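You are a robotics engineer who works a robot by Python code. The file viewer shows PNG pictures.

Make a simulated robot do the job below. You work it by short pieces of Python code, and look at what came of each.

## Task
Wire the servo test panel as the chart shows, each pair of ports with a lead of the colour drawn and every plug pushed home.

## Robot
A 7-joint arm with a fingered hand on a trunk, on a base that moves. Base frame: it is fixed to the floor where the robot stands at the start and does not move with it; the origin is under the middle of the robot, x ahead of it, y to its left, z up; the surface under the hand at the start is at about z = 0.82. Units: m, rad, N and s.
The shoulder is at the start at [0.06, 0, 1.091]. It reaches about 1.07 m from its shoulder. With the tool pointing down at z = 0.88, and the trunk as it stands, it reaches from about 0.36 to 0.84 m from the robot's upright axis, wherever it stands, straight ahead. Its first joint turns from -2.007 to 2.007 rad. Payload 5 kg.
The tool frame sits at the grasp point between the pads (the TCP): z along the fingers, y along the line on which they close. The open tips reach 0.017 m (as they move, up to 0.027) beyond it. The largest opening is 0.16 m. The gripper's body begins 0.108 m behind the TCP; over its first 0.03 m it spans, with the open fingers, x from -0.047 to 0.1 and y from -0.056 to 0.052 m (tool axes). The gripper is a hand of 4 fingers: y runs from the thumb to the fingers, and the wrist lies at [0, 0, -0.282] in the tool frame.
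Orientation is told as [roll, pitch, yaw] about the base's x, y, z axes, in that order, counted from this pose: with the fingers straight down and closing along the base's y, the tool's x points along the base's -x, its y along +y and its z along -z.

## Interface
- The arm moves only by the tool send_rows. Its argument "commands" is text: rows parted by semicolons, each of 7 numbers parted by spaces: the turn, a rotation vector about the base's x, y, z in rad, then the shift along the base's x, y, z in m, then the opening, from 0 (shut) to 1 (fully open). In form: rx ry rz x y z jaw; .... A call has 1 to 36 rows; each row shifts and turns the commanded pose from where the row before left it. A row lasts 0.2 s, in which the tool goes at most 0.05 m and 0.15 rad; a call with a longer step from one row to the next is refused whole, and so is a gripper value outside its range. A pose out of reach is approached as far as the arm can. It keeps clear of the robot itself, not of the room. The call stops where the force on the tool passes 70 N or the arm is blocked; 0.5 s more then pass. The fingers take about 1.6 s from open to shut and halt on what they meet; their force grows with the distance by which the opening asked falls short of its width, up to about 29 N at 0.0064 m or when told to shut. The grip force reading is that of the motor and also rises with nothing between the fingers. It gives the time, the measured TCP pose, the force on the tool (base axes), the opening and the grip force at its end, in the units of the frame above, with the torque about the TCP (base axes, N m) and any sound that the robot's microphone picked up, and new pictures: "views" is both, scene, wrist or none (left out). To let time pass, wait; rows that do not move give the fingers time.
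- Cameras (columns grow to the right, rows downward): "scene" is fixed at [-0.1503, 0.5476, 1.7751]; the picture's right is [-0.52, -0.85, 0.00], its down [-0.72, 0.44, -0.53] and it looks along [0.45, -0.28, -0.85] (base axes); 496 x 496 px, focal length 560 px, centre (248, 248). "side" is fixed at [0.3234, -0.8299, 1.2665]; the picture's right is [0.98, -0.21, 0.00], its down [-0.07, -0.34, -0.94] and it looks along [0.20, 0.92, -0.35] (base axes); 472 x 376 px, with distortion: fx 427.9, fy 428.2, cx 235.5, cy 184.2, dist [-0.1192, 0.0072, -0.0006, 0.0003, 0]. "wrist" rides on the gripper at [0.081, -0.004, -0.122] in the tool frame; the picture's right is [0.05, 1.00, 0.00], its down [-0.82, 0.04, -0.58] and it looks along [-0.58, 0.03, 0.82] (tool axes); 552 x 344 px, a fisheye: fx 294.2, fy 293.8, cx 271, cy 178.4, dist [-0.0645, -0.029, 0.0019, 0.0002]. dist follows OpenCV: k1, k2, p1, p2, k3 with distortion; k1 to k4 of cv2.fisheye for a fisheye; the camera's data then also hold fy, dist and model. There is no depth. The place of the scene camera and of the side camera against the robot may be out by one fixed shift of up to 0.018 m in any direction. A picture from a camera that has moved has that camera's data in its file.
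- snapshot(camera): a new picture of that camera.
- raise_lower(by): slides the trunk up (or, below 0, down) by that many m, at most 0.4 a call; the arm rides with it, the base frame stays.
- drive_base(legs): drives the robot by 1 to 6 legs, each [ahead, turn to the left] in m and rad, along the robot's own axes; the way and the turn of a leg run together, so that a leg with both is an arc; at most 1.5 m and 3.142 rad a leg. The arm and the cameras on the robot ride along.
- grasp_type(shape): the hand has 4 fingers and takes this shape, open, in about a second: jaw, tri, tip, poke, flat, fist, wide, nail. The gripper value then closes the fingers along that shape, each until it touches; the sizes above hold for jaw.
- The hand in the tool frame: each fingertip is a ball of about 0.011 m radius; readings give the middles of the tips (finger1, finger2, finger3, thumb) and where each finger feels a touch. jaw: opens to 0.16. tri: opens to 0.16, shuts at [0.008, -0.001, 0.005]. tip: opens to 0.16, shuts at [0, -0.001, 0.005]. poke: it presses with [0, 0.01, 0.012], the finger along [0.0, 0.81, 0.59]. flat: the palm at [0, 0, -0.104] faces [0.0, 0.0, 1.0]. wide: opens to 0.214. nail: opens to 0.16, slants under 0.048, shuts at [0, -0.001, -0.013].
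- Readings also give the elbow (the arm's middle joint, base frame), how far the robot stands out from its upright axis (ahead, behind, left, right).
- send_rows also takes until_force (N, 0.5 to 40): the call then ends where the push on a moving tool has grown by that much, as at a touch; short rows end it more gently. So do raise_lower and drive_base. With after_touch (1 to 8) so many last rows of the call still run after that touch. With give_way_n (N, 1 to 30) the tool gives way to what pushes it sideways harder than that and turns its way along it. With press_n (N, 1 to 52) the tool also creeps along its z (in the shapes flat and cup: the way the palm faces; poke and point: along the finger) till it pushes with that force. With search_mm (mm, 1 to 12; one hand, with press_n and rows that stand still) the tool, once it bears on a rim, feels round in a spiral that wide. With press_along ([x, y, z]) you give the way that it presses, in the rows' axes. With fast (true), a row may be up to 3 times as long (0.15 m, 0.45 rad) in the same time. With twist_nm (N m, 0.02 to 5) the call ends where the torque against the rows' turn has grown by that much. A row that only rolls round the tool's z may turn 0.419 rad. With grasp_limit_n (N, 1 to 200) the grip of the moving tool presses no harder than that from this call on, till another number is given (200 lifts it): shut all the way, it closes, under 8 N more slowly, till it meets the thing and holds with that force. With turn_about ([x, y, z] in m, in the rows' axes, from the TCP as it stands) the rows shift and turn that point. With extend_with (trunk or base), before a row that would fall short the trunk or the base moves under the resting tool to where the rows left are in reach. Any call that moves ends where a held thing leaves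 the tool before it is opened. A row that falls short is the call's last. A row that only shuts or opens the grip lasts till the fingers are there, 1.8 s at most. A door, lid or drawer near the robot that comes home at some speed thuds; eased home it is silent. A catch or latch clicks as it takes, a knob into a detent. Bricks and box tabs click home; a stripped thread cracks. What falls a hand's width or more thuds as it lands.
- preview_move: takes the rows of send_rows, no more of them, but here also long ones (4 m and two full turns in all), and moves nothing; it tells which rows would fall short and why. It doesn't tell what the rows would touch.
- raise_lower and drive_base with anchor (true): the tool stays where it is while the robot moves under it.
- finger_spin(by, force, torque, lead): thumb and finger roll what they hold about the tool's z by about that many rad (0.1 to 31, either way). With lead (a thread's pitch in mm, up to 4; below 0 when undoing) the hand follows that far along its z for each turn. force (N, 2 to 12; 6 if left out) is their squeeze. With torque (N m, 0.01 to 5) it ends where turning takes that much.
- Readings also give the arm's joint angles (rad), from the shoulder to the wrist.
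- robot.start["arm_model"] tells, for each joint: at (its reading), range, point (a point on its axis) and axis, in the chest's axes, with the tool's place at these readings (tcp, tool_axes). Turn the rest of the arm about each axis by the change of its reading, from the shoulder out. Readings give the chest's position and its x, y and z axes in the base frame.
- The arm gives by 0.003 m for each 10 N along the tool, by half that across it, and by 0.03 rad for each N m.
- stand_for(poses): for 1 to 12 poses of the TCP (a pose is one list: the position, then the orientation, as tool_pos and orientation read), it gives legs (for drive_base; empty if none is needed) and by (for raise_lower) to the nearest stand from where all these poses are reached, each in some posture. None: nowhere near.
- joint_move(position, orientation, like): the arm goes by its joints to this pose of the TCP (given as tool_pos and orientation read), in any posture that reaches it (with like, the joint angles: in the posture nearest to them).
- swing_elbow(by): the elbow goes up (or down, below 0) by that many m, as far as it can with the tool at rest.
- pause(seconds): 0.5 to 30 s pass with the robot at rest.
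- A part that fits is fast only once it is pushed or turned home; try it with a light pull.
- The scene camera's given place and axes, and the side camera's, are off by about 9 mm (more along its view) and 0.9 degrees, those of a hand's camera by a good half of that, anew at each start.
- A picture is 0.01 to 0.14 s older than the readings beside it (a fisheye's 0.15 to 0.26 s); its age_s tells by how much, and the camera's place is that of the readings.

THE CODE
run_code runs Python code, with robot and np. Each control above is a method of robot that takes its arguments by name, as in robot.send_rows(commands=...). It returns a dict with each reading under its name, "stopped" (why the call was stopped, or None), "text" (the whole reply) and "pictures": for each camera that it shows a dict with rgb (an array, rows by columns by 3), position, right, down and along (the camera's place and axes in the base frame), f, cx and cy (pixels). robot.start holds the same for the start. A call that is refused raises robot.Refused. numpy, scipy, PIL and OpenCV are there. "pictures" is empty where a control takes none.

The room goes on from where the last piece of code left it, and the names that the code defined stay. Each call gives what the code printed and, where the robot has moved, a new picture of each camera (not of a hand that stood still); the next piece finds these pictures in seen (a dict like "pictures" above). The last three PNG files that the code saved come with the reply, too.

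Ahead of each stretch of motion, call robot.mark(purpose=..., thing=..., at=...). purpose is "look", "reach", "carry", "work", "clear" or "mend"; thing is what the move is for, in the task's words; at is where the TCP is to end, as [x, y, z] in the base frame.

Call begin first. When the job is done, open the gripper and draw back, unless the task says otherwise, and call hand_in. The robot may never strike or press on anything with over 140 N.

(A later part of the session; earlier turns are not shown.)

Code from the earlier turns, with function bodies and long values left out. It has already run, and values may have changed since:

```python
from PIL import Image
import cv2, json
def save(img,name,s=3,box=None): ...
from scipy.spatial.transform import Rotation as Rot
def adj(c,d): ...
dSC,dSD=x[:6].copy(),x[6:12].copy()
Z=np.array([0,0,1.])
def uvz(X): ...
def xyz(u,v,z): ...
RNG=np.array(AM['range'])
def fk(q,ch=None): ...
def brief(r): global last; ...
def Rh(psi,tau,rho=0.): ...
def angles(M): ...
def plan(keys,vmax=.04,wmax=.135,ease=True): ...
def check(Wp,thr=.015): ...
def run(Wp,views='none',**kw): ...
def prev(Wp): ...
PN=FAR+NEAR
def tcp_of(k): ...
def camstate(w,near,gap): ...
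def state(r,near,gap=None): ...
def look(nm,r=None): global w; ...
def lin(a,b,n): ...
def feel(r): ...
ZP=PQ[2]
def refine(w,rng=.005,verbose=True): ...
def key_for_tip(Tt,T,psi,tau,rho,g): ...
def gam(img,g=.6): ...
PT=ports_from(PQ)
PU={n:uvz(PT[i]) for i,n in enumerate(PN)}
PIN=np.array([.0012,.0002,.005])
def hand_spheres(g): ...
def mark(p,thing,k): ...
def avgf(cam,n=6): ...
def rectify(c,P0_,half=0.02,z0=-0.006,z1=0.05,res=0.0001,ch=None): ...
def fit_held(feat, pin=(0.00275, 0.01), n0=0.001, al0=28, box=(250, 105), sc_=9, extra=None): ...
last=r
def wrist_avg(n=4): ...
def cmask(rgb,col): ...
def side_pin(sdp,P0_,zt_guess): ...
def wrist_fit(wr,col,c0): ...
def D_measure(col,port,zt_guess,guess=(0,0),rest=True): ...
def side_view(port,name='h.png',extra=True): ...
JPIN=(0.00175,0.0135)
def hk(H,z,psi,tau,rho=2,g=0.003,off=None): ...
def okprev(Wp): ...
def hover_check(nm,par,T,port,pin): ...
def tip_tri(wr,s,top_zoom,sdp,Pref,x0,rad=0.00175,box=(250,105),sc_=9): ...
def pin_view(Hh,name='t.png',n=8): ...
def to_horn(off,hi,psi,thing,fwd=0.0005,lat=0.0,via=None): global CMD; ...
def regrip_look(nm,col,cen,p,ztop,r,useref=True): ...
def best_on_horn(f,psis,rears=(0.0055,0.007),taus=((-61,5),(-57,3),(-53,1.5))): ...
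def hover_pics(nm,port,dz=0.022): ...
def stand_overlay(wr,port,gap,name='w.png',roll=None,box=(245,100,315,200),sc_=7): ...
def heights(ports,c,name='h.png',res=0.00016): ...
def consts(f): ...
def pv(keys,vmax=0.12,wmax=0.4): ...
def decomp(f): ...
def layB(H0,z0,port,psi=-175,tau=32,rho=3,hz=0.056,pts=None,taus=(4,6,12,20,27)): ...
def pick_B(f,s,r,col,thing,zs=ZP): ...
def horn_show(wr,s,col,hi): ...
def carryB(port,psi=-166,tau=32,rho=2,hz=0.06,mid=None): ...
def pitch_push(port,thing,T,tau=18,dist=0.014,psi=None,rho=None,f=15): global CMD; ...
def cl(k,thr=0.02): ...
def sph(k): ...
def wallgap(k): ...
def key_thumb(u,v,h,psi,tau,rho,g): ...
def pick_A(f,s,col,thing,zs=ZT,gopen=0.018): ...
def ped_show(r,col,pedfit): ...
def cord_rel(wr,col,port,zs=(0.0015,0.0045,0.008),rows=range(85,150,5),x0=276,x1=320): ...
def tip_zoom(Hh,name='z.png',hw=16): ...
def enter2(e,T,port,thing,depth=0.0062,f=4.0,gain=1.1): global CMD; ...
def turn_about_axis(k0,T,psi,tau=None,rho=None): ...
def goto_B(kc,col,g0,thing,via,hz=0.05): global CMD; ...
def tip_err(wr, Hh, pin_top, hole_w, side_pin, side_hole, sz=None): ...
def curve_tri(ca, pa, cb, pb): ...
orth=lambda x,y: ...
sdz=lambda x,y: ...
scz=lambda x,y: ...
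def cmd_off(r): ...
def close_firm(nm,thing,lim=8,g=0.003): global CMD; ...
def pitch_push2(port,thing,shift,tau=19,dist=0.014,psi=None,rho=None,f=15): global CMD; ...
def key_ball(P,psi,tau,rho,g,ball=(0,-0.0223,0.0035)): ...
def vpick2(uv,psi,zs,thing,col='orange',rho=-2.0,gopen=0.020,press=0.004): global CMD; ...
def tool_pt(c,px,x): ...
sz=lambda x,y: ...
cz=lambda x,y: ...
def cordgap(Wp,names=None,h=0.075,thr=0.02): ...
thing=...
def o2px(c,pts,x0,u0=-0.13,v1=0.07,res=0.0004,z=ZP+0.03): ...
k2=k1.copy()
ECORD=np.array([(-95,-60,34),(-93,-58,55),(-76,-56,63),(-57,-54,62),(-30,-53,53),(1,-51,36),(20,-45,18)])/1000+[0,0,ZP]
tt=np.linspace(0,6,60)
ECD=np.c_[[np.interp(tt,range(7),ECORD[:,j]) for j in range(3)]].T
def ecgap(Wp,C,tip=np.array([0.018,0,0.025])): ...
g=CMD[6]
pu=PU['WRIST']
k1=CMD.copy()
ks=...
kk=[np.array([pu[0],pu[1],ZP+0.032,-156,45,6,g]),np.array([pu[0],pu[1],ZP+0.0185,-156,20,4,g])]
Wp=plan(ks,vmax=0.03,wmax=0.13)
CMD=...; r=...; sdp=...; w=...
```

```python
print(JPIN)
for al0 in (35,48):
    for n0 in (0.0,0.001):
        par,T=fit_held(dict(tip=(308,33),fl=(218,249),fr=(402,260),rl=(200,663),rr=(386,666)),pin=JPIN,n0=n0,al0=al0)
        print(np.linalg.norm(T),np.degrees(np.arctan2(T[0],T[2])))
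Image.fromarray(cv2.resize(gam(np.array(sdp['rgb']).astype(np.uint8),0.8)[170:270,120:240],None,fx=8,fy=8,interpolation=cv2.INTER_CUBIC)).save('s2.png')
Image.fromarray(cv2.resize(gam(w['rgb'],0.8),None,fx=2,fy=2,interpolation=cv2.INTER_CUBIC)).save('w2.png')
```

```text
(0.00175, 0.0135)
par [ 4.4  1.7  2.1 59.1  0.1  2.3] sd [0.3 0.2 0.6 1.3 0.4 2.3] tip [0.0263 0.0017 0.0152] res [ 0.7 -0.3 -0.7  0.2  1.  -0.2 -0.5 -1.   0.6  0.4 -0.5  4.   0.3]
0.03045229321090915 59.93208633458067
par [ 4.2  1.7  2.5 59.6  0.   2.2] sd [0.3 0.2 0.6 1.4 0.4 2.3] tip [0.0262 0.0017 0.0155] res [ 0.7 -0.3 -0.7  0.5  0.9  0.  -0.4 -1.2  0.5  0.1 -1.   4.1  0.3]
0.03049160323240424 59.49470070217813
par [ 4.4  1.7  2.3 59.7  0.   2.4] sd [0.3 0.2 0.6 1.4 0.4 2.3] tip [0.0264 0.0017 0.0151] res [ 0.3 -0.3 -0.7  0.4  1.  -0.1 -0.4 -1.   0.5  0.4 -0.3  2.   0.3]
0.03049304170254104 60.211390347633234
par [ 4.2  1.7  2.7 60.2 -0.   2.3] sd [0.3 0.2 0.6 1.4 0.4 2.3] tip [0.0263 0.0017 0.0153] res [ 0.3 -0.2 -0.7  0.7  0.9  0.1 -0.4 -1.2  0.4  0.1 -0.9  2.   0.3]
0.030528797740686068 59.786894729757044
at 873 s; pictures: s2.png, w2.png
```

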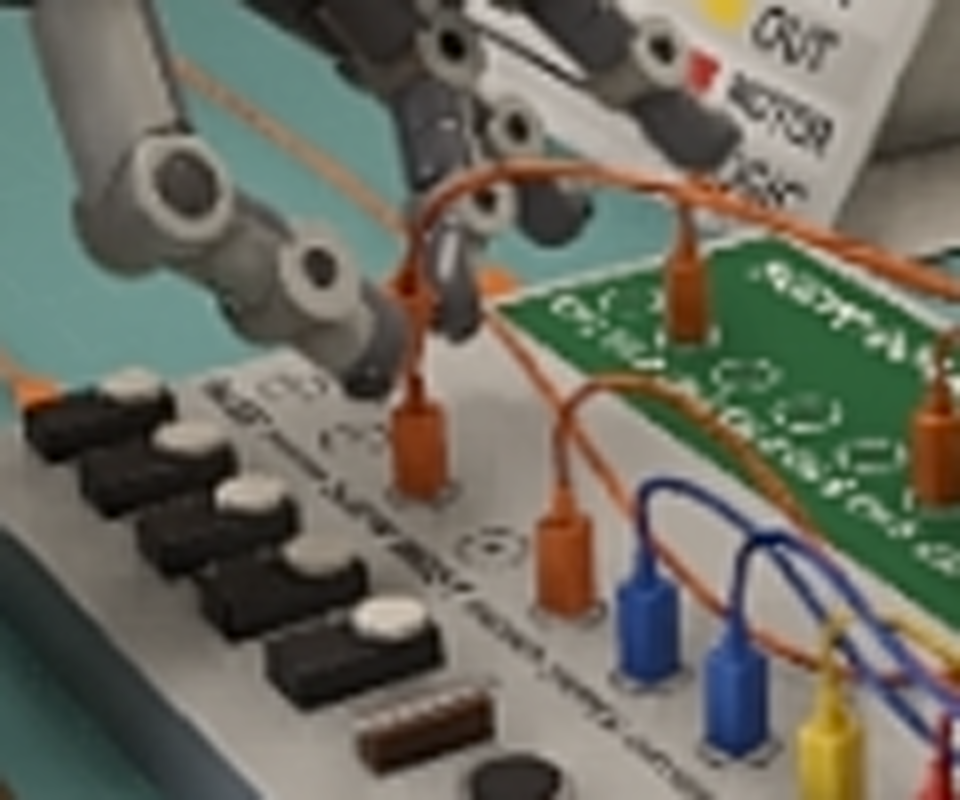

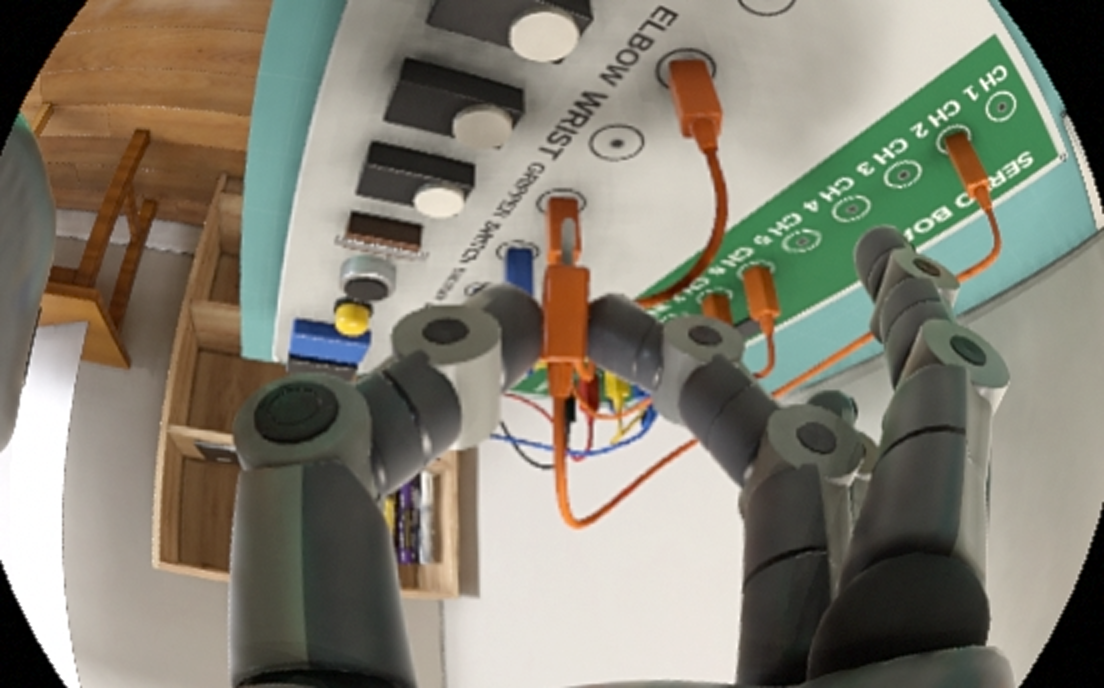

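```python
Hh=PT[PN.index('WRIST')]; T=np.array([0.0263,0.0017,0.0153])
kk=key_for_tip(T,Hh+0.007*Z,-156,49,6,CMD[6]); kk[:2]+=[-0.0006,-0.0002]; print(kk,cl(kk))
km=np.array([-0.050,-0.081,ZP+0.056,-156,42,5,CMD[6]])
Wp=plan([CMD,km,kk],vmax=0.012,wmax=0.08); check(Wp); print(ecgap(Wp,ECD,T))
if okprev(Wp):
    mark('carry',thing,kk)
    r=run([CMD,CMD]+list(Wp[1:])+[kk]*2,views='wrist',grasp_limit_n=14); CMD=kk.copy(); feel(r)
    if not r['stopped']:
        w,wr,s,sdp=hover_pics('hovW2','WRIST')
```

```text
[  -0.0473   -0.0621    0.893  -156.       49.        6.        0.    ] {'thumb/GRIPPER': 14, 'f2d/ELBOW': 18, 'sp1/panel': 15}
rows 6 tight: {'thumb/GRIPPER': (14, 6), 'sp1/panel': (15, 6)}
[(10, 'fing'), (8, 'fing'), (2, 'f2d'), (-8, 'f2d'), (-3, 'f2d'), (4, 'f2d'), (7, 'f2d')]
would fall short: row 3, 4, 5, 6 (row 3: the arm would meet the robot's body; short by 0.011 m and 0.07 rad; another posture of the arm reaches the last pose; with extend_with the robot looks for a place from which the rows are in reach)
at 873 s; pictures: scene, wrist, side
```

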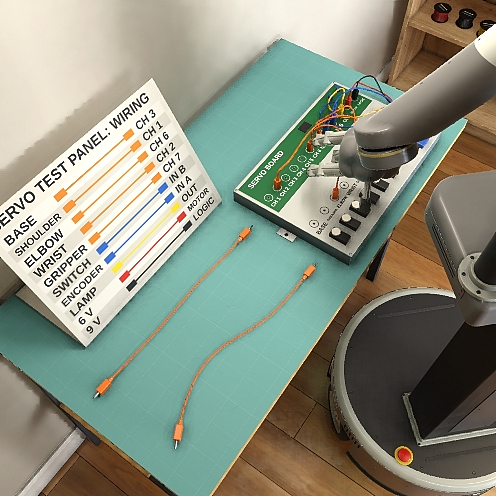

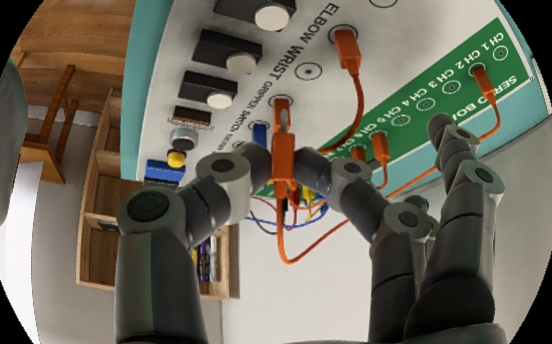

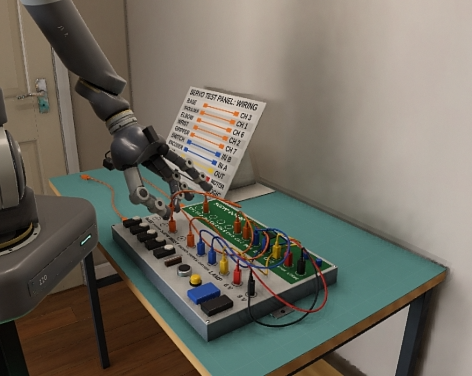

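```python
import io,contextlib
def quiet(fn,*a,**k):
    with contextlib.redirect_stdout(io.StringIO()): return fn(*a,**k)
for psi in (-156,-160,-163,-166,-170):
    row=[]
    for tau in (36,40,44,48,52):
        kk=key_for_tip(T,Hh+0.007*Z,psi,tau,6,CMD[6])
        km=np.array([-0.050,-0.080,ZP+0.056,psi,(33+tau)/2,5,CMD[6]])
        k2=kk.copy(); k2[2]-=0.013
        row.append(quiet(okprev,list(plan([CMD,km,kk],vmax=0.012,wmax=0.08))+[k2]))
    print(psi,row)
```

```text
-156 [True, False, False, False, False]
-160 [False, False, False, False, False]
-163 [False, False, False, False, False]
-166 [False, False, False, False, False]
-170 [False, False, False, False, False]
at 873 s; pictures: scene, wrist, side
```

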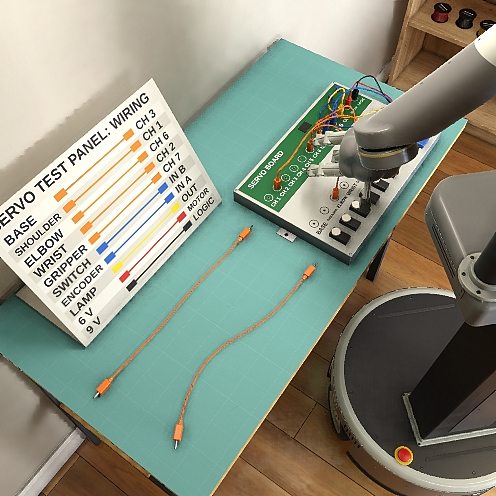

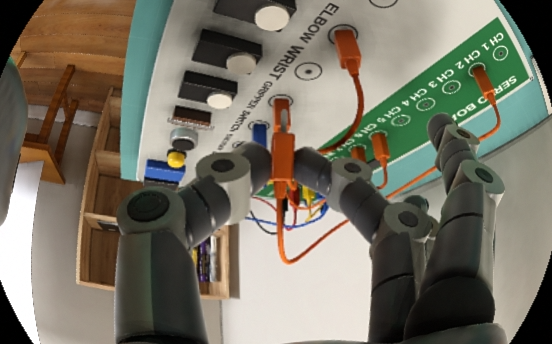

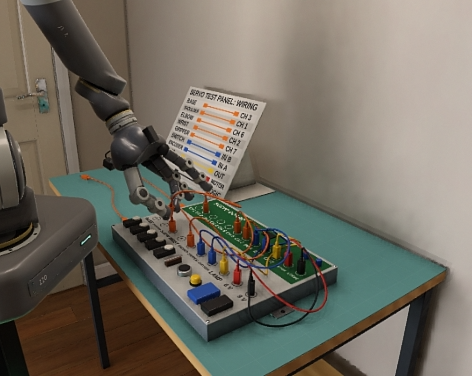

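```python
print([l for l in last['text'].split('\n')])
for psi,tau,rho in ((-160,36,6),(-160,44,6),(-170,44,6),(-150,44,6),(-156,40,2),(-156,44,0)):
    kk=key_for_tip(T,Hh+0.007*Z,psi,tau,rho,CMD[6])
    km=np.array([-0.050,-0.080,ZP+0.056,psi,(33+tau)/2,min(5,rho),CMD[6]])
    k2=kk.copy(); k2[2]-=0.013
    print(psi,tau,rho); okprev(list(plan([CMD,km,kk],vmax=0.012,wmax=0.08))+[k2])
print(uvz(np.array(last['elbow'])) if 'elbow' in last else last.keys())
```

```text
['time_s: 873.2', 'tool_pos: [0.3472, -0.043, 0.9353]', 'orientation: [0.055, -0.571, -0.777]', 'contact_force: [0.7, -0.1, -0.8]', 'moment: [-0.01, 0.0, 0.01]', 'finger_gap: 0.0097', 'grasp_force: 3.9', 'shape: tip', 'fingertips: [[0.0304, 0.0976, 0.0026], [0.0003, 0.0156, 0.0059], [-0.0305, 0.0976, 0.0031], [-0.0002, -0.0165, 0.0041]]', 'touch: [-, [-0.0001, 0.0073, 0.0061], -, [-0.0017, -0.0049, 0.0043]]', 'joint angles: [0.782, -0.12, 2.185, 2.477, -0.935, 0.927, 0.497]', 'elbow: [0.0701, -0.1464, 1.4745]', "joints allow a turn about the tool's z of: [2.094, -3.491]", 'trunk travel left (down, up): [-0.702, 0.288]', 'robot x, y, heading: [0.0091, -0.1986, -0.391]', 'stands out: [0.327, 0.302, 0.39, 0.345]', 'chest position: [0.009, -0.1984, 1.0916]', 'chest axes: [[0.9243, -0.3818, 0.0001], [0.3818, 0.9243, -0.0002], [0.0, 0.0002, 1.0]]']
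-160 36 6
would fall short: row 7 (row 7: joint 2, 3 at its end (1 is at the shoulder); short by 0.006 m and 0.0 rad; another posture of the arm reaches the last pose; with extend_with the robot looks for a place from which the rows are in reach)
-160 44 6
would fall short: row 3, 4, 5, 6 (row 3: the arm would meet the robot's body; short by 0.011 m and 0.052 rad; another posture of the arm reaches the last pose; with extend_with the robot looks for a place from which the rows are in reach)
-170 44 6
would fall short: row 5, 6, 7, 9 (row 5: the arm can't take that pose from this posture; short by 0.011 m and 0.052 rad; another posture of the arm reaches the last pose; with extend_with the robot looks for a place from which the rows are in reach)
-150 44 6
would fall short: row 5, 6, 8 (row 5: the arm would meet the robot's body; short by 0.01 m and 0.035 rad; another posture of the arm reaches the last pose; with extend_with the robot looks for a place from which the rows are in reach)
-156 40 2
would fall short: row 4, 5, 7 (row 4: the arm would meet the robot's body; short by 0.012 m and 0.017 rad; another posture of the arm reaches the last pose; with extend_with the robot looks for a place from which the rows are in reach)
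-156 44 0
would fall short: row 2, 5, 7 (row 2: the arm would meet the robot's body; short by 0.011 m and 0.07 rad; another posture of the arm reaches the last pose; with extend_with the robot looks for a place from which the rows are in reach)
[-0.0642 -0.381   1.4745]
at 873 s; pictures: scene, wrist, side
```

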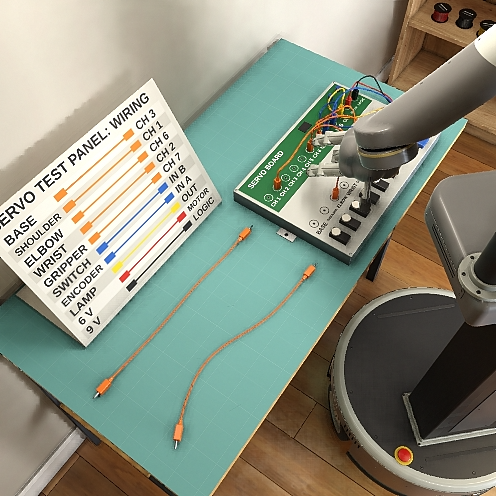

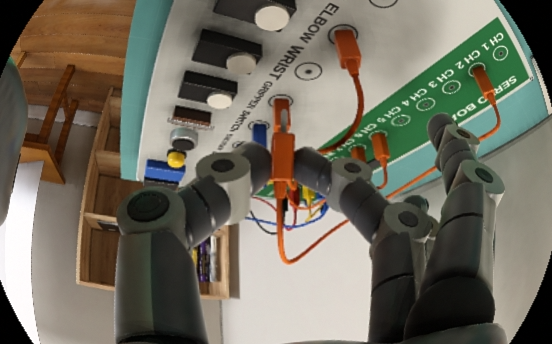

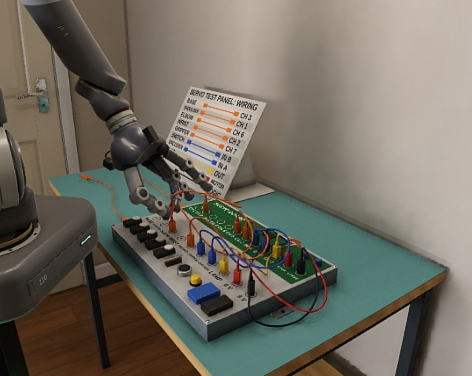

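```python
am=robot.start['arm_model']; print(am); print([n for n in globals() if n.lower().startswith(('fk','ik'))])
```

```text
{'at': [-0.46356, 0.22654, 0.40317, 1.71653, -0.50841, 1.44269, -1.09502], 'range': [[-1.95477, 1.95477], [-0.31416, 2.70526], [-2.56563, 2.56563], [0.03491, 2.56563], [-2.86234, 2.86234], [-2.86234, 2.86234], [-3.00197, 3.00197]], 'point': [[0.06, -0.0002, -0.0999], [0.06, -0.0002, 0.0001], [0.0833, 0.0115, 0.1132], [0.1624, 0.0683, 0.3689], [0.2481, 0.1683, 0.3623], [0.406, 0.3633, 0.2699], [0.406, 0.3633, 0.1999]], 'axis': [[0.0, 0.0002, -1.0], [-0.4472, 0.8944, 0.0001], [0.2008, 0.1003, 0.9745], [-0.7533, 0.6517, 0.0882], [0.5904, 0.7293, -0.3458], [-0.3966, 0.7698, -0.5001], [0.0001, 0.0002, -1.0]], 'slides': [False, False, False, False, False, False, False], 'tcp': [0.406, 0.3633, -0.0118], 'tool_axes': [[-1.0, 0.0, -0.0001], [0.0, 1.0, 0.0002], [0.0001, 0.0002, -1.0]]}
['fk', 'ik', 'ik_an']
at 873 s; pictures: none, as the robot has not moved
```

```python
chp=np.array([0.009,-0.1984,1.0916]); cha=np.array([[0.9243,-0.3818,0.0001],[0.3818,0.9243,-0.0002],[0,0.0002,1.0]]).T
def fkw(q,dz=0):
    p,M,pts,axs=fk(q,np.zeros(3)); return cha@p+chp+dz*Z,cha@M,(cha@pts.T).T+chp+dz*Z,(cha@axs.T).T
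q0=np.array(last['joint angles']); print(fkw(q0)[0],last['tool_pos'])
def solve(k,q,dz=0,nul=0.0,it=30):
    p=tcp_of(k); Rm=Rh(*k[3:6]); q=q.copy(); nprev=None
    for i in range(it):
        pp,RR,pts,axs=fkw(q,dz); e=np.r_[p-pp,0.3*Rot.from_matrix(Rm@RR.T).as_rotvec()]
        J=np.vstack([np.cross(axs,pp-pts).T,0.3*axs.T]); dq=J.T@np.linalg.solve(J@J.T+1e-6*np.eye(6),e)
        q+=dq*min(1,0.2/(abs(dq).max()+1e-9))
    return q,np.linalg.svd(J)[2][-1]
def family(k,q,dz=0,steps=14,st=0.25):
    q,n0=solve(k,q,dz); out=[]
    for sg in (1,-1):
        qq=q.copy(); n=n0*sg*np.sign(n0[0]); L=[]
        for i in range(steps):
            qq,n2=solve(k,qq+st*n,dz,it=8); n=n2*np.sign(n2@n); L.append(qq.copy())
        out=(L[::-1]+[q]) if sg==1 else out+L
    for qq in out:
        ok=np.all((qq>RNG[:,0])&(qq<RNG[:,1]))
        print(np.round(qq,2),np.round(uvz(fkw(qq,dz)[2][3]),3),'ok' if ok else '--','<<' if np.allclose(qq,q) else '')
family(CMD,q0,steps=9,st=0.4)
kk=key_for_tip(T,Hh+0.002*Z,-158,49,6,0); print(); family(kk,q0,steps=9,st=0.4)
```

```text
[ 0.3459 -0.0414  0.9345] [0.3472, -0.043, 0.9353]
[ 3.04 -0.38  4.58  2.48 -1.45  1.36  0.72] [ 0.067 -0.278  1.449] -- 
[ 2.93 -0.22  4.42  2.48 -1.29  1.2   0.68] [ 0.024 -0.316  1.467] -- 
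[ 2.71 -0.13  4.17  2.48 -1.19  1.1   0.64] [-0.004 -0.338  1.473] -- 
[ 2.44 -0.09  3.89  2.48 -1.14  1.06  0.62] [-0.018 -0.349  1.474] -- 
[ 2.16 -0.08  3.6   2.48 -1.1   1.04  0.6 ] [-0.027 -0.355  1.475] -- 
[ 1.88 -0.07  3.32  2.48 -1.08  1.02  0.59] [-0.033 -0.36   1.475] -- 
[ 1.6  -0.07  3.03  2.48 -1.05  1.    0.57] [-0.039 -0.364  1.475] -- 
[ 1.32 -0.07  2.75  2.48 -1.03  0.98  0.56] [-0.045 -0.369  1.475] -- 
[ 1.05 -0.09  2.47  2.48 -1.    0.96  0.54] [-0.053 -0.375  1.474] ok 
[ 0.78 -0.12  2.18  2.48 -0.94  0.93  0.51] [-0.065 -0.383  1.473] ok <<
[ 0.54 -0.19  1.92  2.48 -0.84  0.88  0.44] [-0.088 -0.4    1.469] ok 
[ 0.41 -0.3   1.75  2.48 -0.65  0.8   0.3 ] [-0.126 -0.424  1.459] ok 
[ 0.35 -0.45  1.65  2.48 -0.4   0.75  0.09] [-0.171 -0.451  1.438] -- 
[ 0.34 -0.61  1.59  2.48 -0.14  0.73 -0.16] [-0.214 -0.474  1.409] -- 
[ 0.34 -0.76  1.54  2.48  0.11  0.76 -0.42] [-0.255 -0.493  1.372] -- 
[ 0.35 -0.93  1.49  2.48  0.33  0.85 -0.68] [-0.295 -0.508  1.325] -- 
[ 0.37 -1.12  1.44  2.48  0.51  0.99 -0.94] [-0.331 -0.516  1.264] -- 
[ 0.41 -1.33  1.39  2.48  0.63  1.18 -1.17] [-0.36  -0.515  1.19 ] -- 
[ 0.46 -1.55  1.32  2.48  0.69  1.41 -1.38] [-0.376 -0.501  1.109] -- 

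[ 2.66 -0.88  4.34  2.41 -2.14  2.1   0.85] [ 0.062 -0.112  1.328] -- 
[ 2.56 -0.72  4.21  2.41 -1.95  1.86  0.95] [ 0.026 -0.144  1.369] -- 
[ 2.41 -0.59  4.03  2.41 -1.78  1.64  1.  ] [-0.014 -0.18   1.4  ] -- 
[ 2.2  -0.48  3.8   2.41 -1.64  1.47  1.03] [-0.051 -0.214  1.42 ] -- 
[ 1.97 -0.42  3.55  2.41 -1.52  1.33  1.03] [-0.083 -0.243  1.43 ] -- 
[ 1.72 -0.39  3.28  2.41 -1.42  1.22  1.01] [-0.111 -0.27   1.434] -- 
[ 1.46 -0.39  3.01  2.41 -1.32  1.12  0.99] [-0.137 -0.295  1.434] -- 
[ 1.21 -0.42  2.74  2.41 -1.2   1.02  0.95] [-0.164 -0.321  1.43 ] -- 
[ 0.98 -0.48  2.49  2.41 -1.06  0.91  0.88] [-0.195 -0.35   1.42 ] -- 
[ 0.79 -0.57  2.28  2.41 -0.87  0.81  0.77] [-0.228 -0.383  1.403] -- <<
[ 0.65 -0.69  2.11  2.41 -0.63  0.72  0.6 ] [-0.26  -0.415  1.378] -- 
[ 0.56 -0.81  1.99  2.41 -0.38  0.67  0.38] [-0.289 -0.444  1.347] -- 
[ 0.49 -0.93  1.9   2.41 -0.11  0.66  0.14] [-0.314 -0.47   1.311] -- 
[ 0.44 -1.07  1.83  2.41  0.14  0.69 -0.12] [-0.335 -0.492  1.269] -- 
[ 0.4  -1.22  1.75  2.41  0.38  0.77 -0.38] [-0.352 -0.512  1.218] -- 
[ 0.38 -1.4   1.68  2.41  0.57  0.9  -0.63] [-0.364 -0.528  1.153] -- 
[ 0.36 -1.6   1.61  2.41  0.7   1.09 -0.85] [-0.367 -0.535  1.077] -- 
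[ 0.36 -1.83  1.53  2.41  0.78  1.33 -1.05] [-0.356 -0.53   0.996] -- 
[ 0.38 -2.05  1.44  2.41  0.79  1.59 -1.23] [-0.332 -0.512  0.919] --
at 873 s; pictures: none, as the robot has not moved
```

```python
def key_of_q(q,near=-156,g=0.0):
    p,M,_,_=fkw(q); a=angles(M); a[0]+=360*np.round((near-a[0])/360); return np.r_[uvz(p+M@PIN),a,g]
kq0=key_of_q(q0); print(kq0)
def fam(k,q,st=0.15,steps=25):
    q,n0=solve(k,q); out=[q]
    for sg in (1,-1):
        qq=q.copy(); n=n0*sg
        for i in range(steps):
            qq,n2=solve(k,qq+st*n,it=8); n=n2*np.sign(n2@n); out.append(qq.copy())
    out=[x for x in out if np.all((x>RNG[:,0]+0.05)&(x<RNG[:,1]-0.05))]
    return sorted(out,key=lambda x:x[0])
for kt in (CMD.copy(),np.array([-0.051,-0.085,ZP+0.078,-157,42,4,0])):
    print(kt)
    for qt in fam(kt,np.array([-1.0,0.1,0.46,2.48,-1.1,1.04,0.6]))[::3]:
        Ks=np.array([key_of_q(q0+(qt-q0)*t) for t in np.linspace(0,1,11)])
        dev=Ks[:,:3]-(kq0[:3]+np.linspace(0,1,11)[:,None]*(Ks[-1,:3]-kq0[:3]))
        i=np.linalg.norm(dev,axis=1).argmax()
        print(np.round(qt,2),'maxdev',np.round(dev[i]*1000),np.round(Ks[i,3:6]),'minz',round((Ks[:,2].min()-ZP)*1000))
```

```text
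[  -0.0513   -0.085     0.9296 -155.8269   32.7858    2.7071    0.    ]
[  -0.051    -0.085     0.9305 -156.       33.        3.        0.    ]
[-1.83  0.07 -0.4   2.48 -1.03  0.98  0.56] maxdev [-12.   8.  22.] [-156.   30.    7.] minz 73
[-1.51  0.07 -0.08  2.48 -1.06  1.    0.58] maxdev [-10.   8.  22.] [-156.   31.    7.] minz 73
[-1.2   0.07  0.24  2.48 -1.08  1.02  0.59] maxdev [-8.  8. 22.] [-156.   31.    7.] minz 73
[-0.89  0.08  0.56  2.48 -1.11  1.04  0.6 ] maxdev [-7.  8. 21.] [-156.   32.    7.] minz 73
[-0.58  0.11  0.88  2.48 -1.16  1.08  0.63] maxdev [-6.  7. 21.] [-156.   32.    6.] minz 73
[-0.29  0.17  1.19  2.48 -1.24  1.15  0.66] maxdev [-5.  7. 22.] [-156.   32.    6.] minz 73
[-0.13  1.31  1.75  2.48 -2.62  2.76  0.19] maxdev [40. 22. 96.] [-148.   41.    4.] minz 73
[-0.11  1.2   1.72  2.48 -2.36  2.48  0.4 ] maxdev [27. 12. 79.] [-151.   37.    5.] minz 73
[-0.09  1.09  1.69  2.48 -2.19  2.29  0.51] maxdev [20.  7. 69.] [-153.   35.    5.] minz 73
[-0.08  0.97  1.66  2.48 -2.03  2.1   0.6 ] maxdev [13.  4. 60.] [-154.   34.    6.] minz 73
[-0.07  0.83  1.62  2.48 -1.88  1.9   0.67] maxdev [ 8.  3. 52.] [-155.   33.    6.] minz 73
[-0.06  0.67  1.57  2.48 -1.73  1.7   0.71] maxdev [ 3.  3. 44.] [-156.   32.    6.] minz 73
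[  -0.051    -0.085     0.9345 -157.       42.        4.        0.    ]
[-1.9   0.16 -0.37  2.46 -1.14  1.1   0.71] maxdev [-15.   6.  21.] [-157.   31.    7.] minz 71
[-1.59  0.15 -0.05  2.46 -1.2   1.15  0.74] maxdev [-15.   5.  22.] [-157.   32.    8.] minz 73
[-1.28  0.16  0.27  2.46 -1.25  1.19  0.76] maxdev [-12.   6.  24.] [-157.   33.    8.] minz 73
[-0.98  0.18  0.59  2.46 -1.31  1.25  0.78] maxdev [-10.   6.  26.] [-157.   34.    7.] minz 73
[-0.69  0.24  0.9   2.46 -1.39  1.33  0.8 ] maxdev [-7.  5. 28.] [-157.   34.    7.] minz 73
[-0.44  0.36  1.18  2.46 -1.53  1.49  0.82] maxdev [-4.  4. 33.] [-157.   35.    7.] minz 73
[-0.31  0.56  1.37  2.46 -1.72  1.73  0.8 ] maxdev [ 2.  3. 42.] [-157.   35.    7.] minz 73
[-0.26  0.78  1.49  2.46 -1.95  2.02  0.73] maxdev [10.  3. 54.] [-156.   36.    6.] minz 73
[-0.25  1.16  1.62  2.46 -2.53  2.69  0.36] maxdev [37. 19. 89.] [-151.   43.    4.] minz 73
[-0.24  1.08  1.59  2.46 -2.36  2.5   0.49] maxdev [28. 12. 78.] [-153.   40.    5.] minz 73
at 873 s; pictures: none, as the robot has not moved
```

```python
R0=np.diag([-1.,1,-1])
def rpy_of(k): return Rot.from_matrix(Rh(*k[3:6])@R0).as_euler('xyz')
print(rpy_of(CMD),last['orientation'],tcp_of(CMD),last['tool_pos'])
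assert np.abs(rpy_of(CMD)-np.array(last['orientation'])).max()<0.02
kt=np.array([-0.051,-0.085,ZP+0.076,-157,42,4,0.0])
qt=[x for x in fam(kt,np.array([-1.0,0.1,0.46,2.48,-1.1,1.04,0.6])) if x[0]>-0.85][0]; print(qt)
mark('carry',thing,kt)
r=run([CMD,CMD,CMD],grasp_limit_n=14); feel(r)
r=robot.joint_move(position=[float(x) for x in tcp_of(kt)],orientation=[float(x) for x in rpy_of(kt)],like=[float(x) for x in qt]); brief(r); feel(r)
CMD=kt.copy(); print(cmd_off(r),state(r,-157))
w=look('hovW'); wr,ob=refine(w); s=camstate(wr,CMD[3],CMD[6]); print(s)
Image.fromarray(cv2.resize(np.ascontiguousarray(gam(wrist_avg(4)['rgb'].astype(np.uint8),0.65)[105:195,250:310]),None,fx=9,fy=9,interpolation=cv2.INTER_CUBIC)).save('w.png')
```

```text
[ 0.0624 -0.5751 -0.7832] [0.055, -0.571, -0.777] [ 0.3461 -0.0417  0.9353] [0.3472, -0.043, 0.9353]
[-0.7825  0.2213  0.7951  2.4637 -1.3629  1.2994  0.7987]
t=874.0 uvz=[-0.0508 -0.0856  0.9354] F(uvz)=[ 0.1  0.5 -0.1] gap=0.0089 gf=6.4 q=[ 0.78 -0.12  2.18  2.48 -0.94  0.93  0.5 ] stop=None
['moment: [-0.01, -0.02, 0.0]', 'fingertips: [[0.0298, 0.0955, 0.0047], [-0.0003, 0.0153, 0.0062], [-0.0296, 0.0957, 0.0038], [-0.0001, -0.0153, 0.0049]]', 'touch: [-, [0.0005, 0.0074, 0.0061], -, [0.0002, -0.0043, 0.0028]]', "joints allow a turn about the tool's z of: [2.094, -3.491]"]
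Traceback (most recent call last):
  File "code401", line 9, in <module>
    r=robot.joint_move(position=[float(x) for x in tcp_of(kt)],orientation=[float(x) for x in rpy_of(kt)],like=[float(x) for x in qt]); brief(r); feel(r)
Refused: it found no way there; nothing moved
at 874 s; pictures: scene, wrist, side
```

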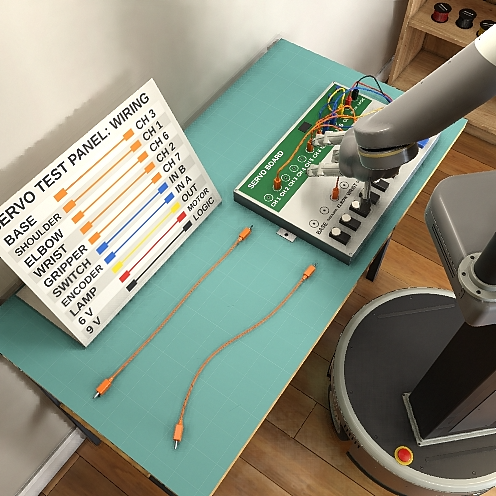

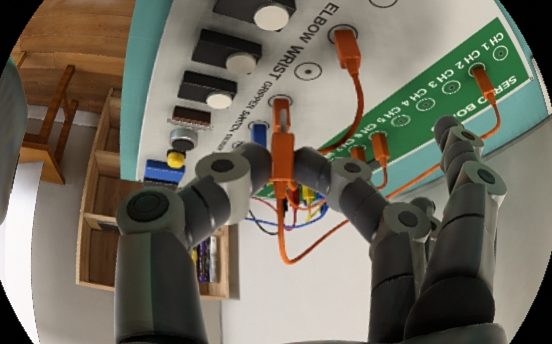

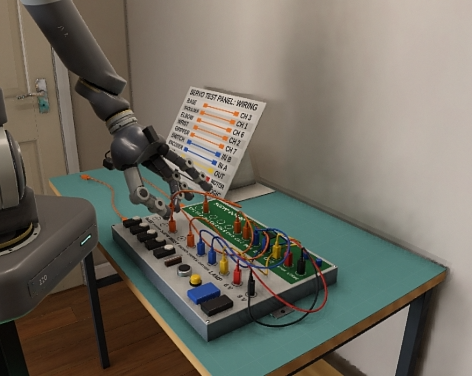

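```python
done=False
for kt in [np.array([-0.052,-0.083,ZP+0.076,-160,45,2,0.0]),np.array([-0.053,-0.082,ZP+0.076,-166,45,0,0.0]),np.array([-0.056,-0.08,ZP+0.078,-172,45,-2,0.0])]:
    F=fam(kt,np.array([-1.0,0.1,0.46,2.48,-1.1,1.04,0.6]))
    for q1 in (-0.9,-0.6,-1.25):
        qt=min(F,key=lambda x:abs(x[0]-q1))
        Ks=np.array([key_of_q(q0+(qt-q0)*t) for t in np.linspace(0,1,11)])
        print(np.round(qt,2),'z',np.round((Ks[:,2]-ZP)*1000),min(e[0] for e in ecgap(Ks,ECD,T)))
        if Ks[:,2].min()<ZP+0.068: continue
        mark('carry',thing,kt)
        try:
            r=robot.joint_move(position=[float(x) for x in tcp_of(kt)],orientation=[float(x) for x in rpy_of(kt)],like=[float(x) for x in qt]); done=True; break
        except robot.Refused as e: print('refused',e)
    if done: break
if done:
    brief(r); feel(r); CMD=kt.copy(); print(cmd_off(r),state(r,-157))
    w=look('hovW'); wr,ob=refine(w); s=camstate(wr,CMD[3],CMD[6]); print(s)
    Image.fromarray(cv2.resize(np.ascontiguousarray(gam(wrist_avg(4)['rgb'].astype(np.uint8),0.65)[105:195,250:310]),None,fx=9,fy=9,interpolation=cv2.INTER_CUBIC)).save('w.png')
```

```text
[-0.91  0.29  0.68  2.4  -1.38  1.41  0.78] z [ 73.  88.  98. 105. 107. 106. 101.  95.  88.  81.  76.] 9
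refused it found no way there; nothing moved
[-0.58  0.43  1.06  2.4  -1.56  1.61  0.8 ] z [ 73.  90. 102. 110. 114. 114. 110. 104.  96.  86.  76.] 9
refused it found no way there; nothing moved
[-1.21  0.24  0.36  2.4  -1.29  1.32  0.76] z [ 73.  87.  97. 102. 103. 101.  96.  89.  83.  78.  76.] 9
refused it found no way there; nothing moved
[-0.91  0.34  0.66  2.32 -1.34  1.49  0.74] z [ 73.  90. 102. 109. 112. 110. 105.  98.  90.  82.  76.] 8
refused it found no way there; nothing moved
[-0.59  0.49  1.04  2.32 -1.54  1.7   0.77] z [ 73.  92. 106. 116. 120. 120. 116. 108.  99.  87.  76.] 8
refused it found no way there; nothing moved
[-1.29  0.28  0.24  2.32 -1.21  1.37  0.7 ] z [ 73.  89. 100. 105. 106. 102.  96.  88.  81.  76.  76.] 8
refused it found no way there; nothing moved
[-0.91  0.39  0.63  2.24 -1.31  1.58  0.7 ] z [ 73.  92. 106. 115. 118. 116. 111. 103.  93.  85.  78.] 8
refused it found no way there; nothing moved
[-0.6   0.54  1.01  2.24 -1.52  1.79  0.73] z [ 73.  94. 111. 122. 127. 127. 123. 114. 103.  91.  78.] 8
refused it found no way there; nothing moved
[-1.29  0.33  0.22  2.24 -1.16  1.45  0.64] z [ 73.  91. 103. 110. 111. 107.  99.  91.  83.  78.  78.] 8
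refused it found no way there; nothing moved
at 874 s; pictures: scene, wrist, side
```

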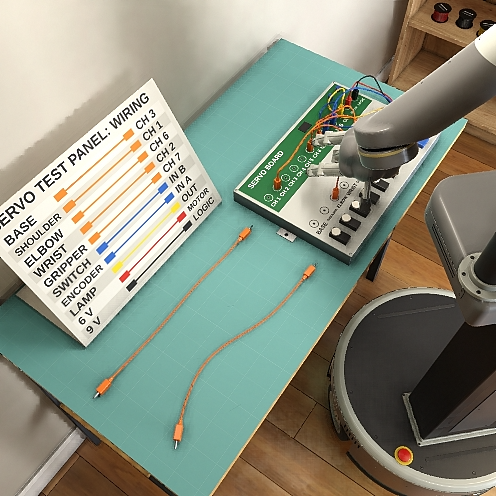

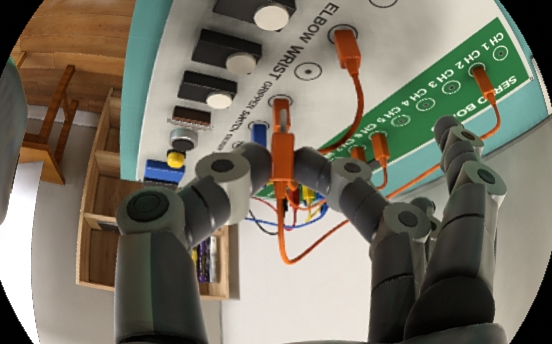

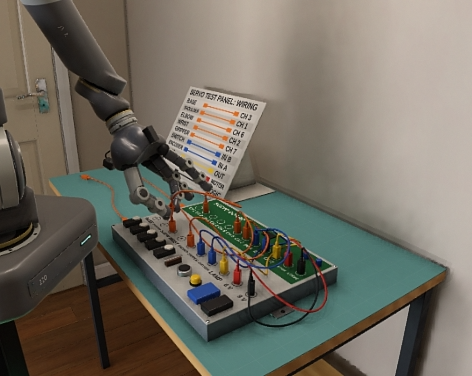

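```python
kk=key_for_tip(T,Hh+0.007*Z,-157,49,6,0.0); km=np.array([-0.050,-0.081,ZP+0.056,-157,43,5,0.0]); k2=kk.copy(); k2[2]-=0.013
kh=np.array([-0.051,-0.085,ZP+0.076,-157,40,4,0.0])
res=[]
for dz in (0.03,0.06):
  for du in (0,0.04):
    for tau,psi in ((33,-156),(20,-156),(10,-150),(20,-175),(0,-156)):
        kv=CMD.copy(); kv[2]+=dz; kv[0]+=du; kv[3]=psi; kv[4]=tau
        Wp=list(plan([CMD,kv],vmax=0.03,wmax=0.13))+list(plan([kv,kh,km,kk],vmax=0.03,wmax=0.13))[1:]+[k2]
        t=quiet(prev,np.array(Wp)); print(dz,du,tau,psi,len(Wp),t.split('\nfingertips')[0][:110])
```

```text
0.03 0 33 -156 8 would fall short: row 3, 4, 5, 6 (row 3: the arm would meet the robot's body; short by 0.01 m and 0.035 rad; a
0.03 0 20 -156 12 would fall short: row 8, 9, 10, 11 (row 8: the arm would meet the robot's body; short by 0.009 m and 0.035 rad
0.03 0 10 -150 15 would fall short: row 11, 12, 13, 14 (row 11: the arm would meet the robot's body; short by 0.017 m and 0.052 
0.03 0 20 -175 14 would fall short: row 10, 11, 12, 13 (row 10: the arm would meet the robot's body; short by 0.009 m and 0.035 
0.03 0 0 -156 18 would fall short: row 14, 15, 16 (row 14: the arm would meet the robot's body; short by 0.025 m and 0.087 rad;
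0.03 0.04 33 -156 11 would fall short: row 7, 8, 9, 10 (row 7: the arm would meet the robot's body; short by 0.01 m and 0.035 rad; 
0.03 0.04 20 -156 12 would fall short: row 8, 9, 10, 11 (row 8: the arm would meet the robot's body; short by 0.009 m and 0.035 rad
0.03 0.04 10 -150 15 would fall short: row 11, 12, 13, 14 (row 11: the arm would meet the robot's body; short by 0.017 m and 0.052 
0.03 0.04 20 -175 14 would fall short: row 10, 11, 12, 13 (row 10: the arm would meet the robot's body; short by 0.009 m and 0.035 
0.03 0.04 0 -156 18 would fall short: row 14, 15, 16 (row 14: the arm would meet the robot's body; short by 0.024 m and 0.087 rad;
0.06 0 33 -156 12 would fall short: row 7, 8, 9, 10 (row 7: the arm would meet the robot's body; short by 0.012 m and 0.035 rad;
0.06 0 20 -156 12 would fall short: row 8, 9, 10 (row 8: the arm would meet the robot's body; short by 0.02 m and 0.07 rad; anot
0.06 0 10 -150 15 would fall short: row 11, 12, 13 (row 11: the arm would meet the robot's body; short by 0.027 m and 0.087 rad;
0.06 0 20 -175 14 would fall short: row 10, 11, 12, 13 (row 10: the arm would meet the robot's body; short by 0.01 m and 0.035 r
0.06 0 0 -156 18 would fall short: row 14, 16, 17 (row 14: the arm would meet the robot's body; short by 0.026 m and 0.087 rad;
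0.06 0.04 33 -156 13 would fall short: row 9, 10, 11, 12 (row 9: the arm would meet the robot's body; short by 0.018 m and 0.052 ra
0.06 0.04 20 -156 13 would fall short: row 9, 11, 12 (row 9: the arm would meet the robot's body; short by 0.03 m and 0.087 rad; an
0.06 0.04 10 -150 15 would fall short: row 11, 12, 13 (row 11: the arm would meet the robot's body; short by 0.027 m and 0.087 rad;
0.06 0.04 20 -175 14 would fall short: row 10, 11, 12, 13 (row 10: the arm would meet the robot's body; short by 0.01 m and 0.035 r
0.06 0.04 0 -156 18 would fall short: row 14, 15, 16 (row 14: the arm would meet the robot's body; short by 0.024 m and 0.087 rad;
at 874 s; pictures: scene, wrist, side
```

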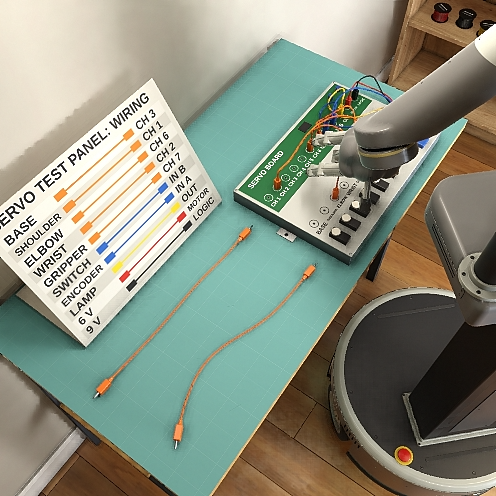

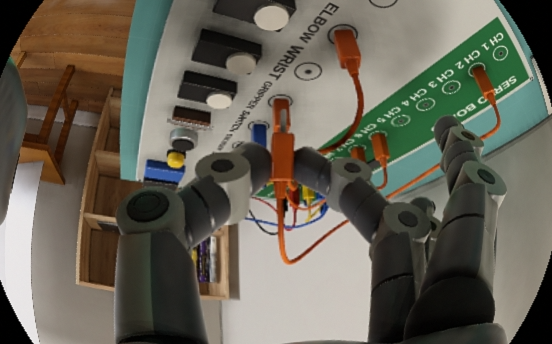

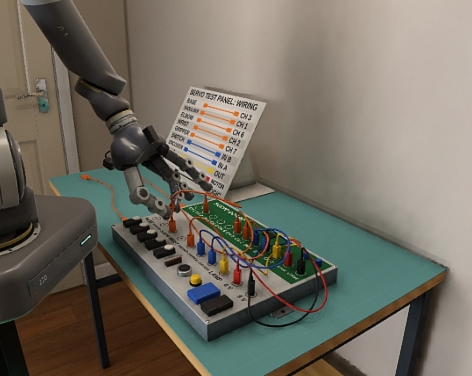

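```python
done=False
for kt in [np.array([-0.052,-0.083,ZP+0.115,-160,45,2,0.0]),np.array([-0.052,-0.083,ZP+0.15,-160,45,2,0.0])]:
    F=fam(kt,np.array([-1.0,0.1,0.46,2.48,-1.1,1.04,0.6]))
    for q1 in (-0.7,-0.4):
        qt=min(F,key=lambda x:abs(x[0]-q1))
        Ks=np.array([key_of_q(q0+(qt-q0)*t) for t in np.linspace(0,1,11)])
        print(np.round(qt,2),'z',np.round((Ks[:,2]-ZP)*1000),min(e[0] for e in ecgap(Ks,ECD,T)))
        if Ks[:,2].min()<ZP+0.068: continue
        mark('carry',thing,kt)
        try:
            r=robot.joint_move(position=[float(x) for x in tcp_of(kt)],orientation=[float(x) for x in rpy_of(kt)],like=[float(x) for x in qt]); done=True; break
        except robot.Refused as e: print('refused',e)
    if done: break
if done:
    brief(r); feel(r); CMD=kt.copy(); print(cmd_off(r),state(r,-157))
    w=look('hovW'); wr,ob=refine(w); s=camstate(wr,CMD[3],CMD[6]); print(s)
    Image.fromarray(cv2.resize(np.ascontiguousarray(gam(wrist_avg(4)['rgb'].astype(np.uint8),0.65)[105:195,250:310]),None,fx=9,fy=9,interpolation=cv2.INTER_CUBIC)).save('w.png')
```

```text
[-0.69  0.21  0.91  2.38 -1.35  1.49  0.65] z [ 73.  88. 100. 109. 115. 119. 120. 120. 119. 117. 115.] 9
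refused it found no way there; nothing moved
[-0.38  0.38  1.28  2.38 -1.54  1.69  0.68] z [ 73.  90. 104. 114. 122. 126. 128. 128. 125. 121. 115.] 9
refused it found no way there; nothing moved
[-0.65  0.09  0.92  2.35 -1.26  1.49  0.51] z [ 73.  87. 100. 111. 121. 128. 134. 139. 143. 147. 150.] 9
refused it found no way there; nothing moved
[-0.36  0.15  1.24  2.35 -1.33  1.56  0.53] z [ 73.  88. 100. 112. 121. 129. 136. 141. 145. 148. 150.] 9
refused it found no way there; nothing moved
at 874 s; pictures: scene, wrist, side
```

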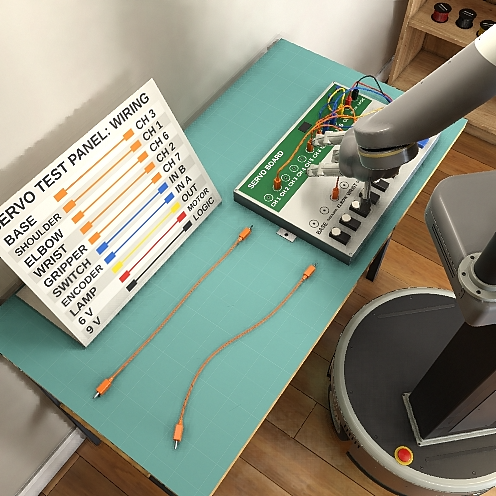

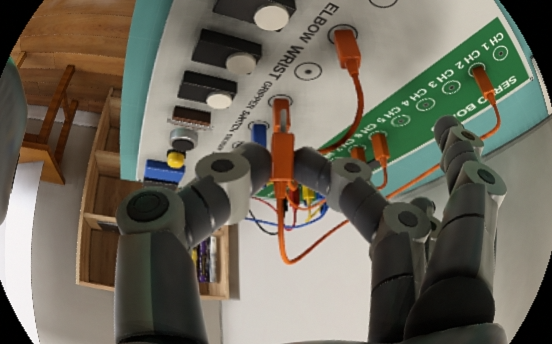

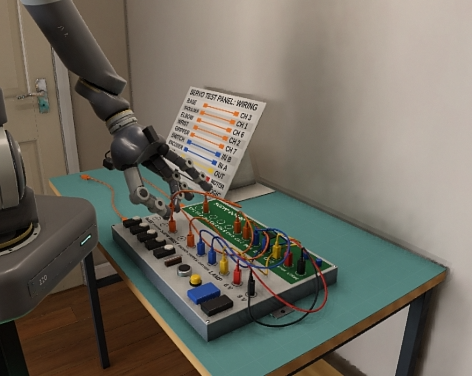

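```python
mark('carry',thing,CMD)
r=robot.raise_lower(by=-0.10,anchor=True); brief(r); feel(r)
print([l for l in r['text'].split('\n') if l.startswith(('elbow','trunk','chest pos'))])
off=cmd_off(r); print(off,state(r,-156)); CMD[:3]+=off
w=look('hovW'); wr,ob=refine(w); s=camstate(wr,CMD[3],CMD[6]); print(s)
Image.fromarray(cv2.resize(np.ascontiguousarray(gam(wrist_avg(4)['rgb'].astype(np.uint8),0.65)[105:195,250:310]),None,fx=9,fy=9,interpolation=cv2.INTER_CUBIC)).save('w.png')
for psi,tau in ((-156,49),(-156,53),(-160,49)):
    kk=key_for_tip(T,Hh+0.007*Z,psi,tau,6,0.0); km=np.array([-0.050,-0.081,ZP+0.056,psi,43,5,0.0]); k2=kk.copy(); k2[2]-=0.013
    k3=np.array([*PU['WRIST'][:2],ZP+0.024,psi,22,4,0]); k4=k3.copy(); k4[2]-=0.012
    okprev(list(plan([CMD,km,kk],vmax=0.012,wmax=0.08))+[k2]+list(lin(k2,k3,6))[1:]+[k4])
```

```text
t=876.2 uvz=[-0.0516 -0.0864  0.9354] F(uvz)=[-0.2 -0.6 -0.9] gap=0.0089 gf=6.3 q=[ 0.75  0.23  2.28  2.37 -1.21  1.45  0.33] stop=None
['moment: [-0.02, 0.0, -0.01]', 'fingertips: [[0.0296, 0.0949, 0.0047], [-0.0003, 0.0153, 0.0062], [-0.0298, 0.0932, 0.0046], [0.0001, -0.0161, 0.0041]]', 'touch: [-, [0.0, 0.0066, 0.0059], -, [0.0001, -0.0049, 0.0032]]']
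['elbow: [0.1157, -0.2672, 1.3752]', 'trunk travel left (down, up): [-0.602, 0.388]', 'chest position: [0.0078, -0.1995, 0.9926]']
[ 0.     -0.0001 -0.0004] [  -0.0502   -0.0853    0.9306 -155.8034   33.0511    2.9306    0.0089]
rings ['CH1', 'CH2', 'CH3', 'CH4', 'CH5', 'CH6', 'ELBOW', 'WRIST', 'GRIPPER', 'SWITCH'] d [ 0.4 -0.4 -0.6  0.8  1.5 -0.2] rms 0.06
[  -0.0504   -0.0846    0.9319 -155.7712   33.0555    2.9879    0.    ]
every row is in reach
every row is in reach
every row is in reach
at 876 s; pictures: scene, wrist, side, w.png
```

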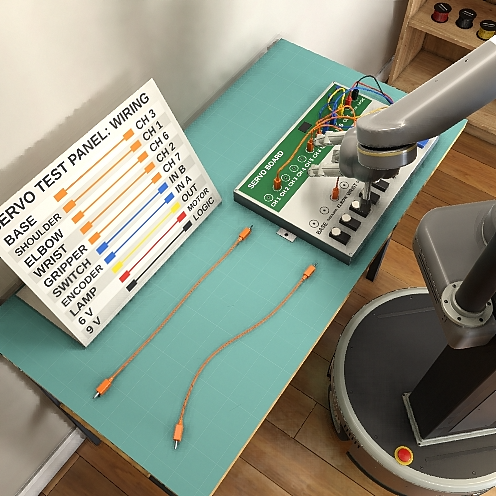

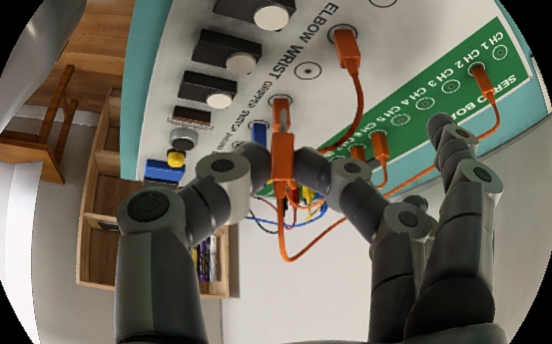

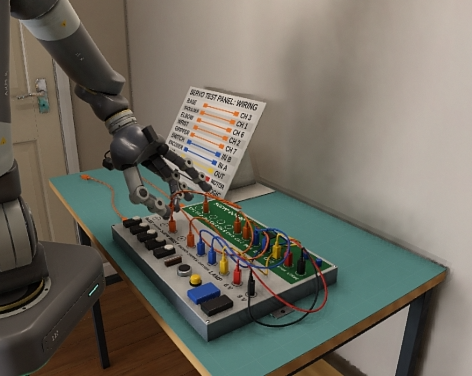

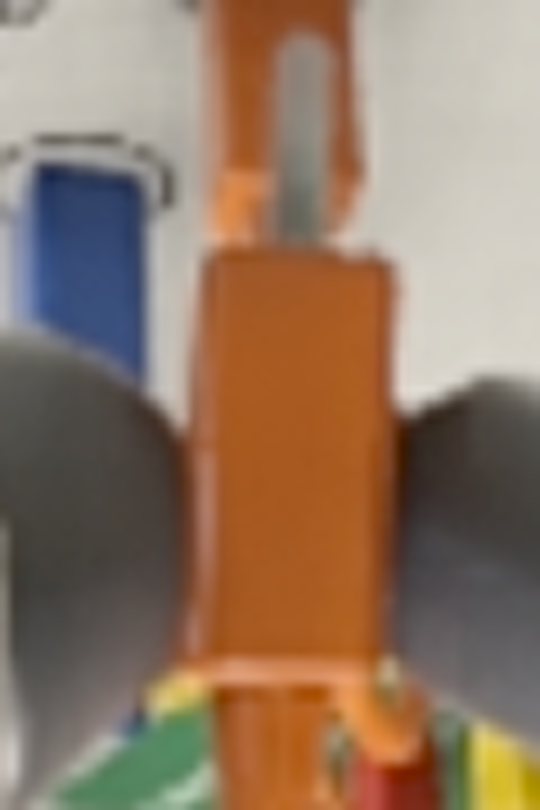

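```python
kk=key_for_tip(T,Hh+0.007*Z,-156,51,5,CMD[6]); kk[:2]+=[-0.0006,-0.0002]; kk[2]-=0.0007; print(kk,cl(kk))
km=np.array([-0.050,-0.081,ZP+0.056,-156,43,4,CMD[6]])
Wp=plan([CMD,km,kk],vmax=0.010,wmax=0.07)
if okprev(Wp):
    mark('carry',thing,kk)
    r=run(list(Wp)+[kk]*2,views='wrist'); CMD=kk.copy(); feel(r)
    if not r['stopped']:
        w,wr,s,sdp=hover_pics('hovW2','WRIST')
```

```text
[  -0.0484   -0.062     0.8926 -156.       51.        5.        0.    ] {'thumb/GRIPPER': 15, 'f2d/ELBOW': 16, 'sp1/panel': 12}
every row is in reach
t=879.5 uvz=[-0.0507 -0.0644  0.8963] F(uvz)=[-0.1 -0.2 -0.8] gap=0.0071 gf=6.5 q=[-0.42  0.37  1.27  2.39 -1.67  1.77  0.66] stop=None
['moment: [0.02, 0.0, -0.02]', 'fingertips: [[0.0296, 0.0949, 0.0047], [0.0003, 0.0156, 0.0065], [-0.0298, 0.0932, 0.0046], [0.0005, -0.0149, 0.0042]]', 'touch: [-, [0.0002, 0.0067, 0.0067], -, [-0.0004, -0.0048, 0.0052]]', "joints allow a turn about the tool's z of: [2.269, -3.665]"]
rings ['CH1', 'CH2', 'CH3', 'CH4', 'SHOULDER', 'ELBOW', 'WRIST'] d [-0.2  0.8  0.6  1.8 -1.3 -0.4] rms 0.09
[  -0.0486   -0.0618    0.8941 -155.9821   50.7862    5.0288    0.    ] [  -0.048    -0.0626    0.8922 -156.0119   50.7306    4.8772    0.0071]
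side axis [0.45 0.89] centre col 740 12.5 px/mm; z=0 at row 735
at 880 s; pictures: scene, wrist, side, w.png
```

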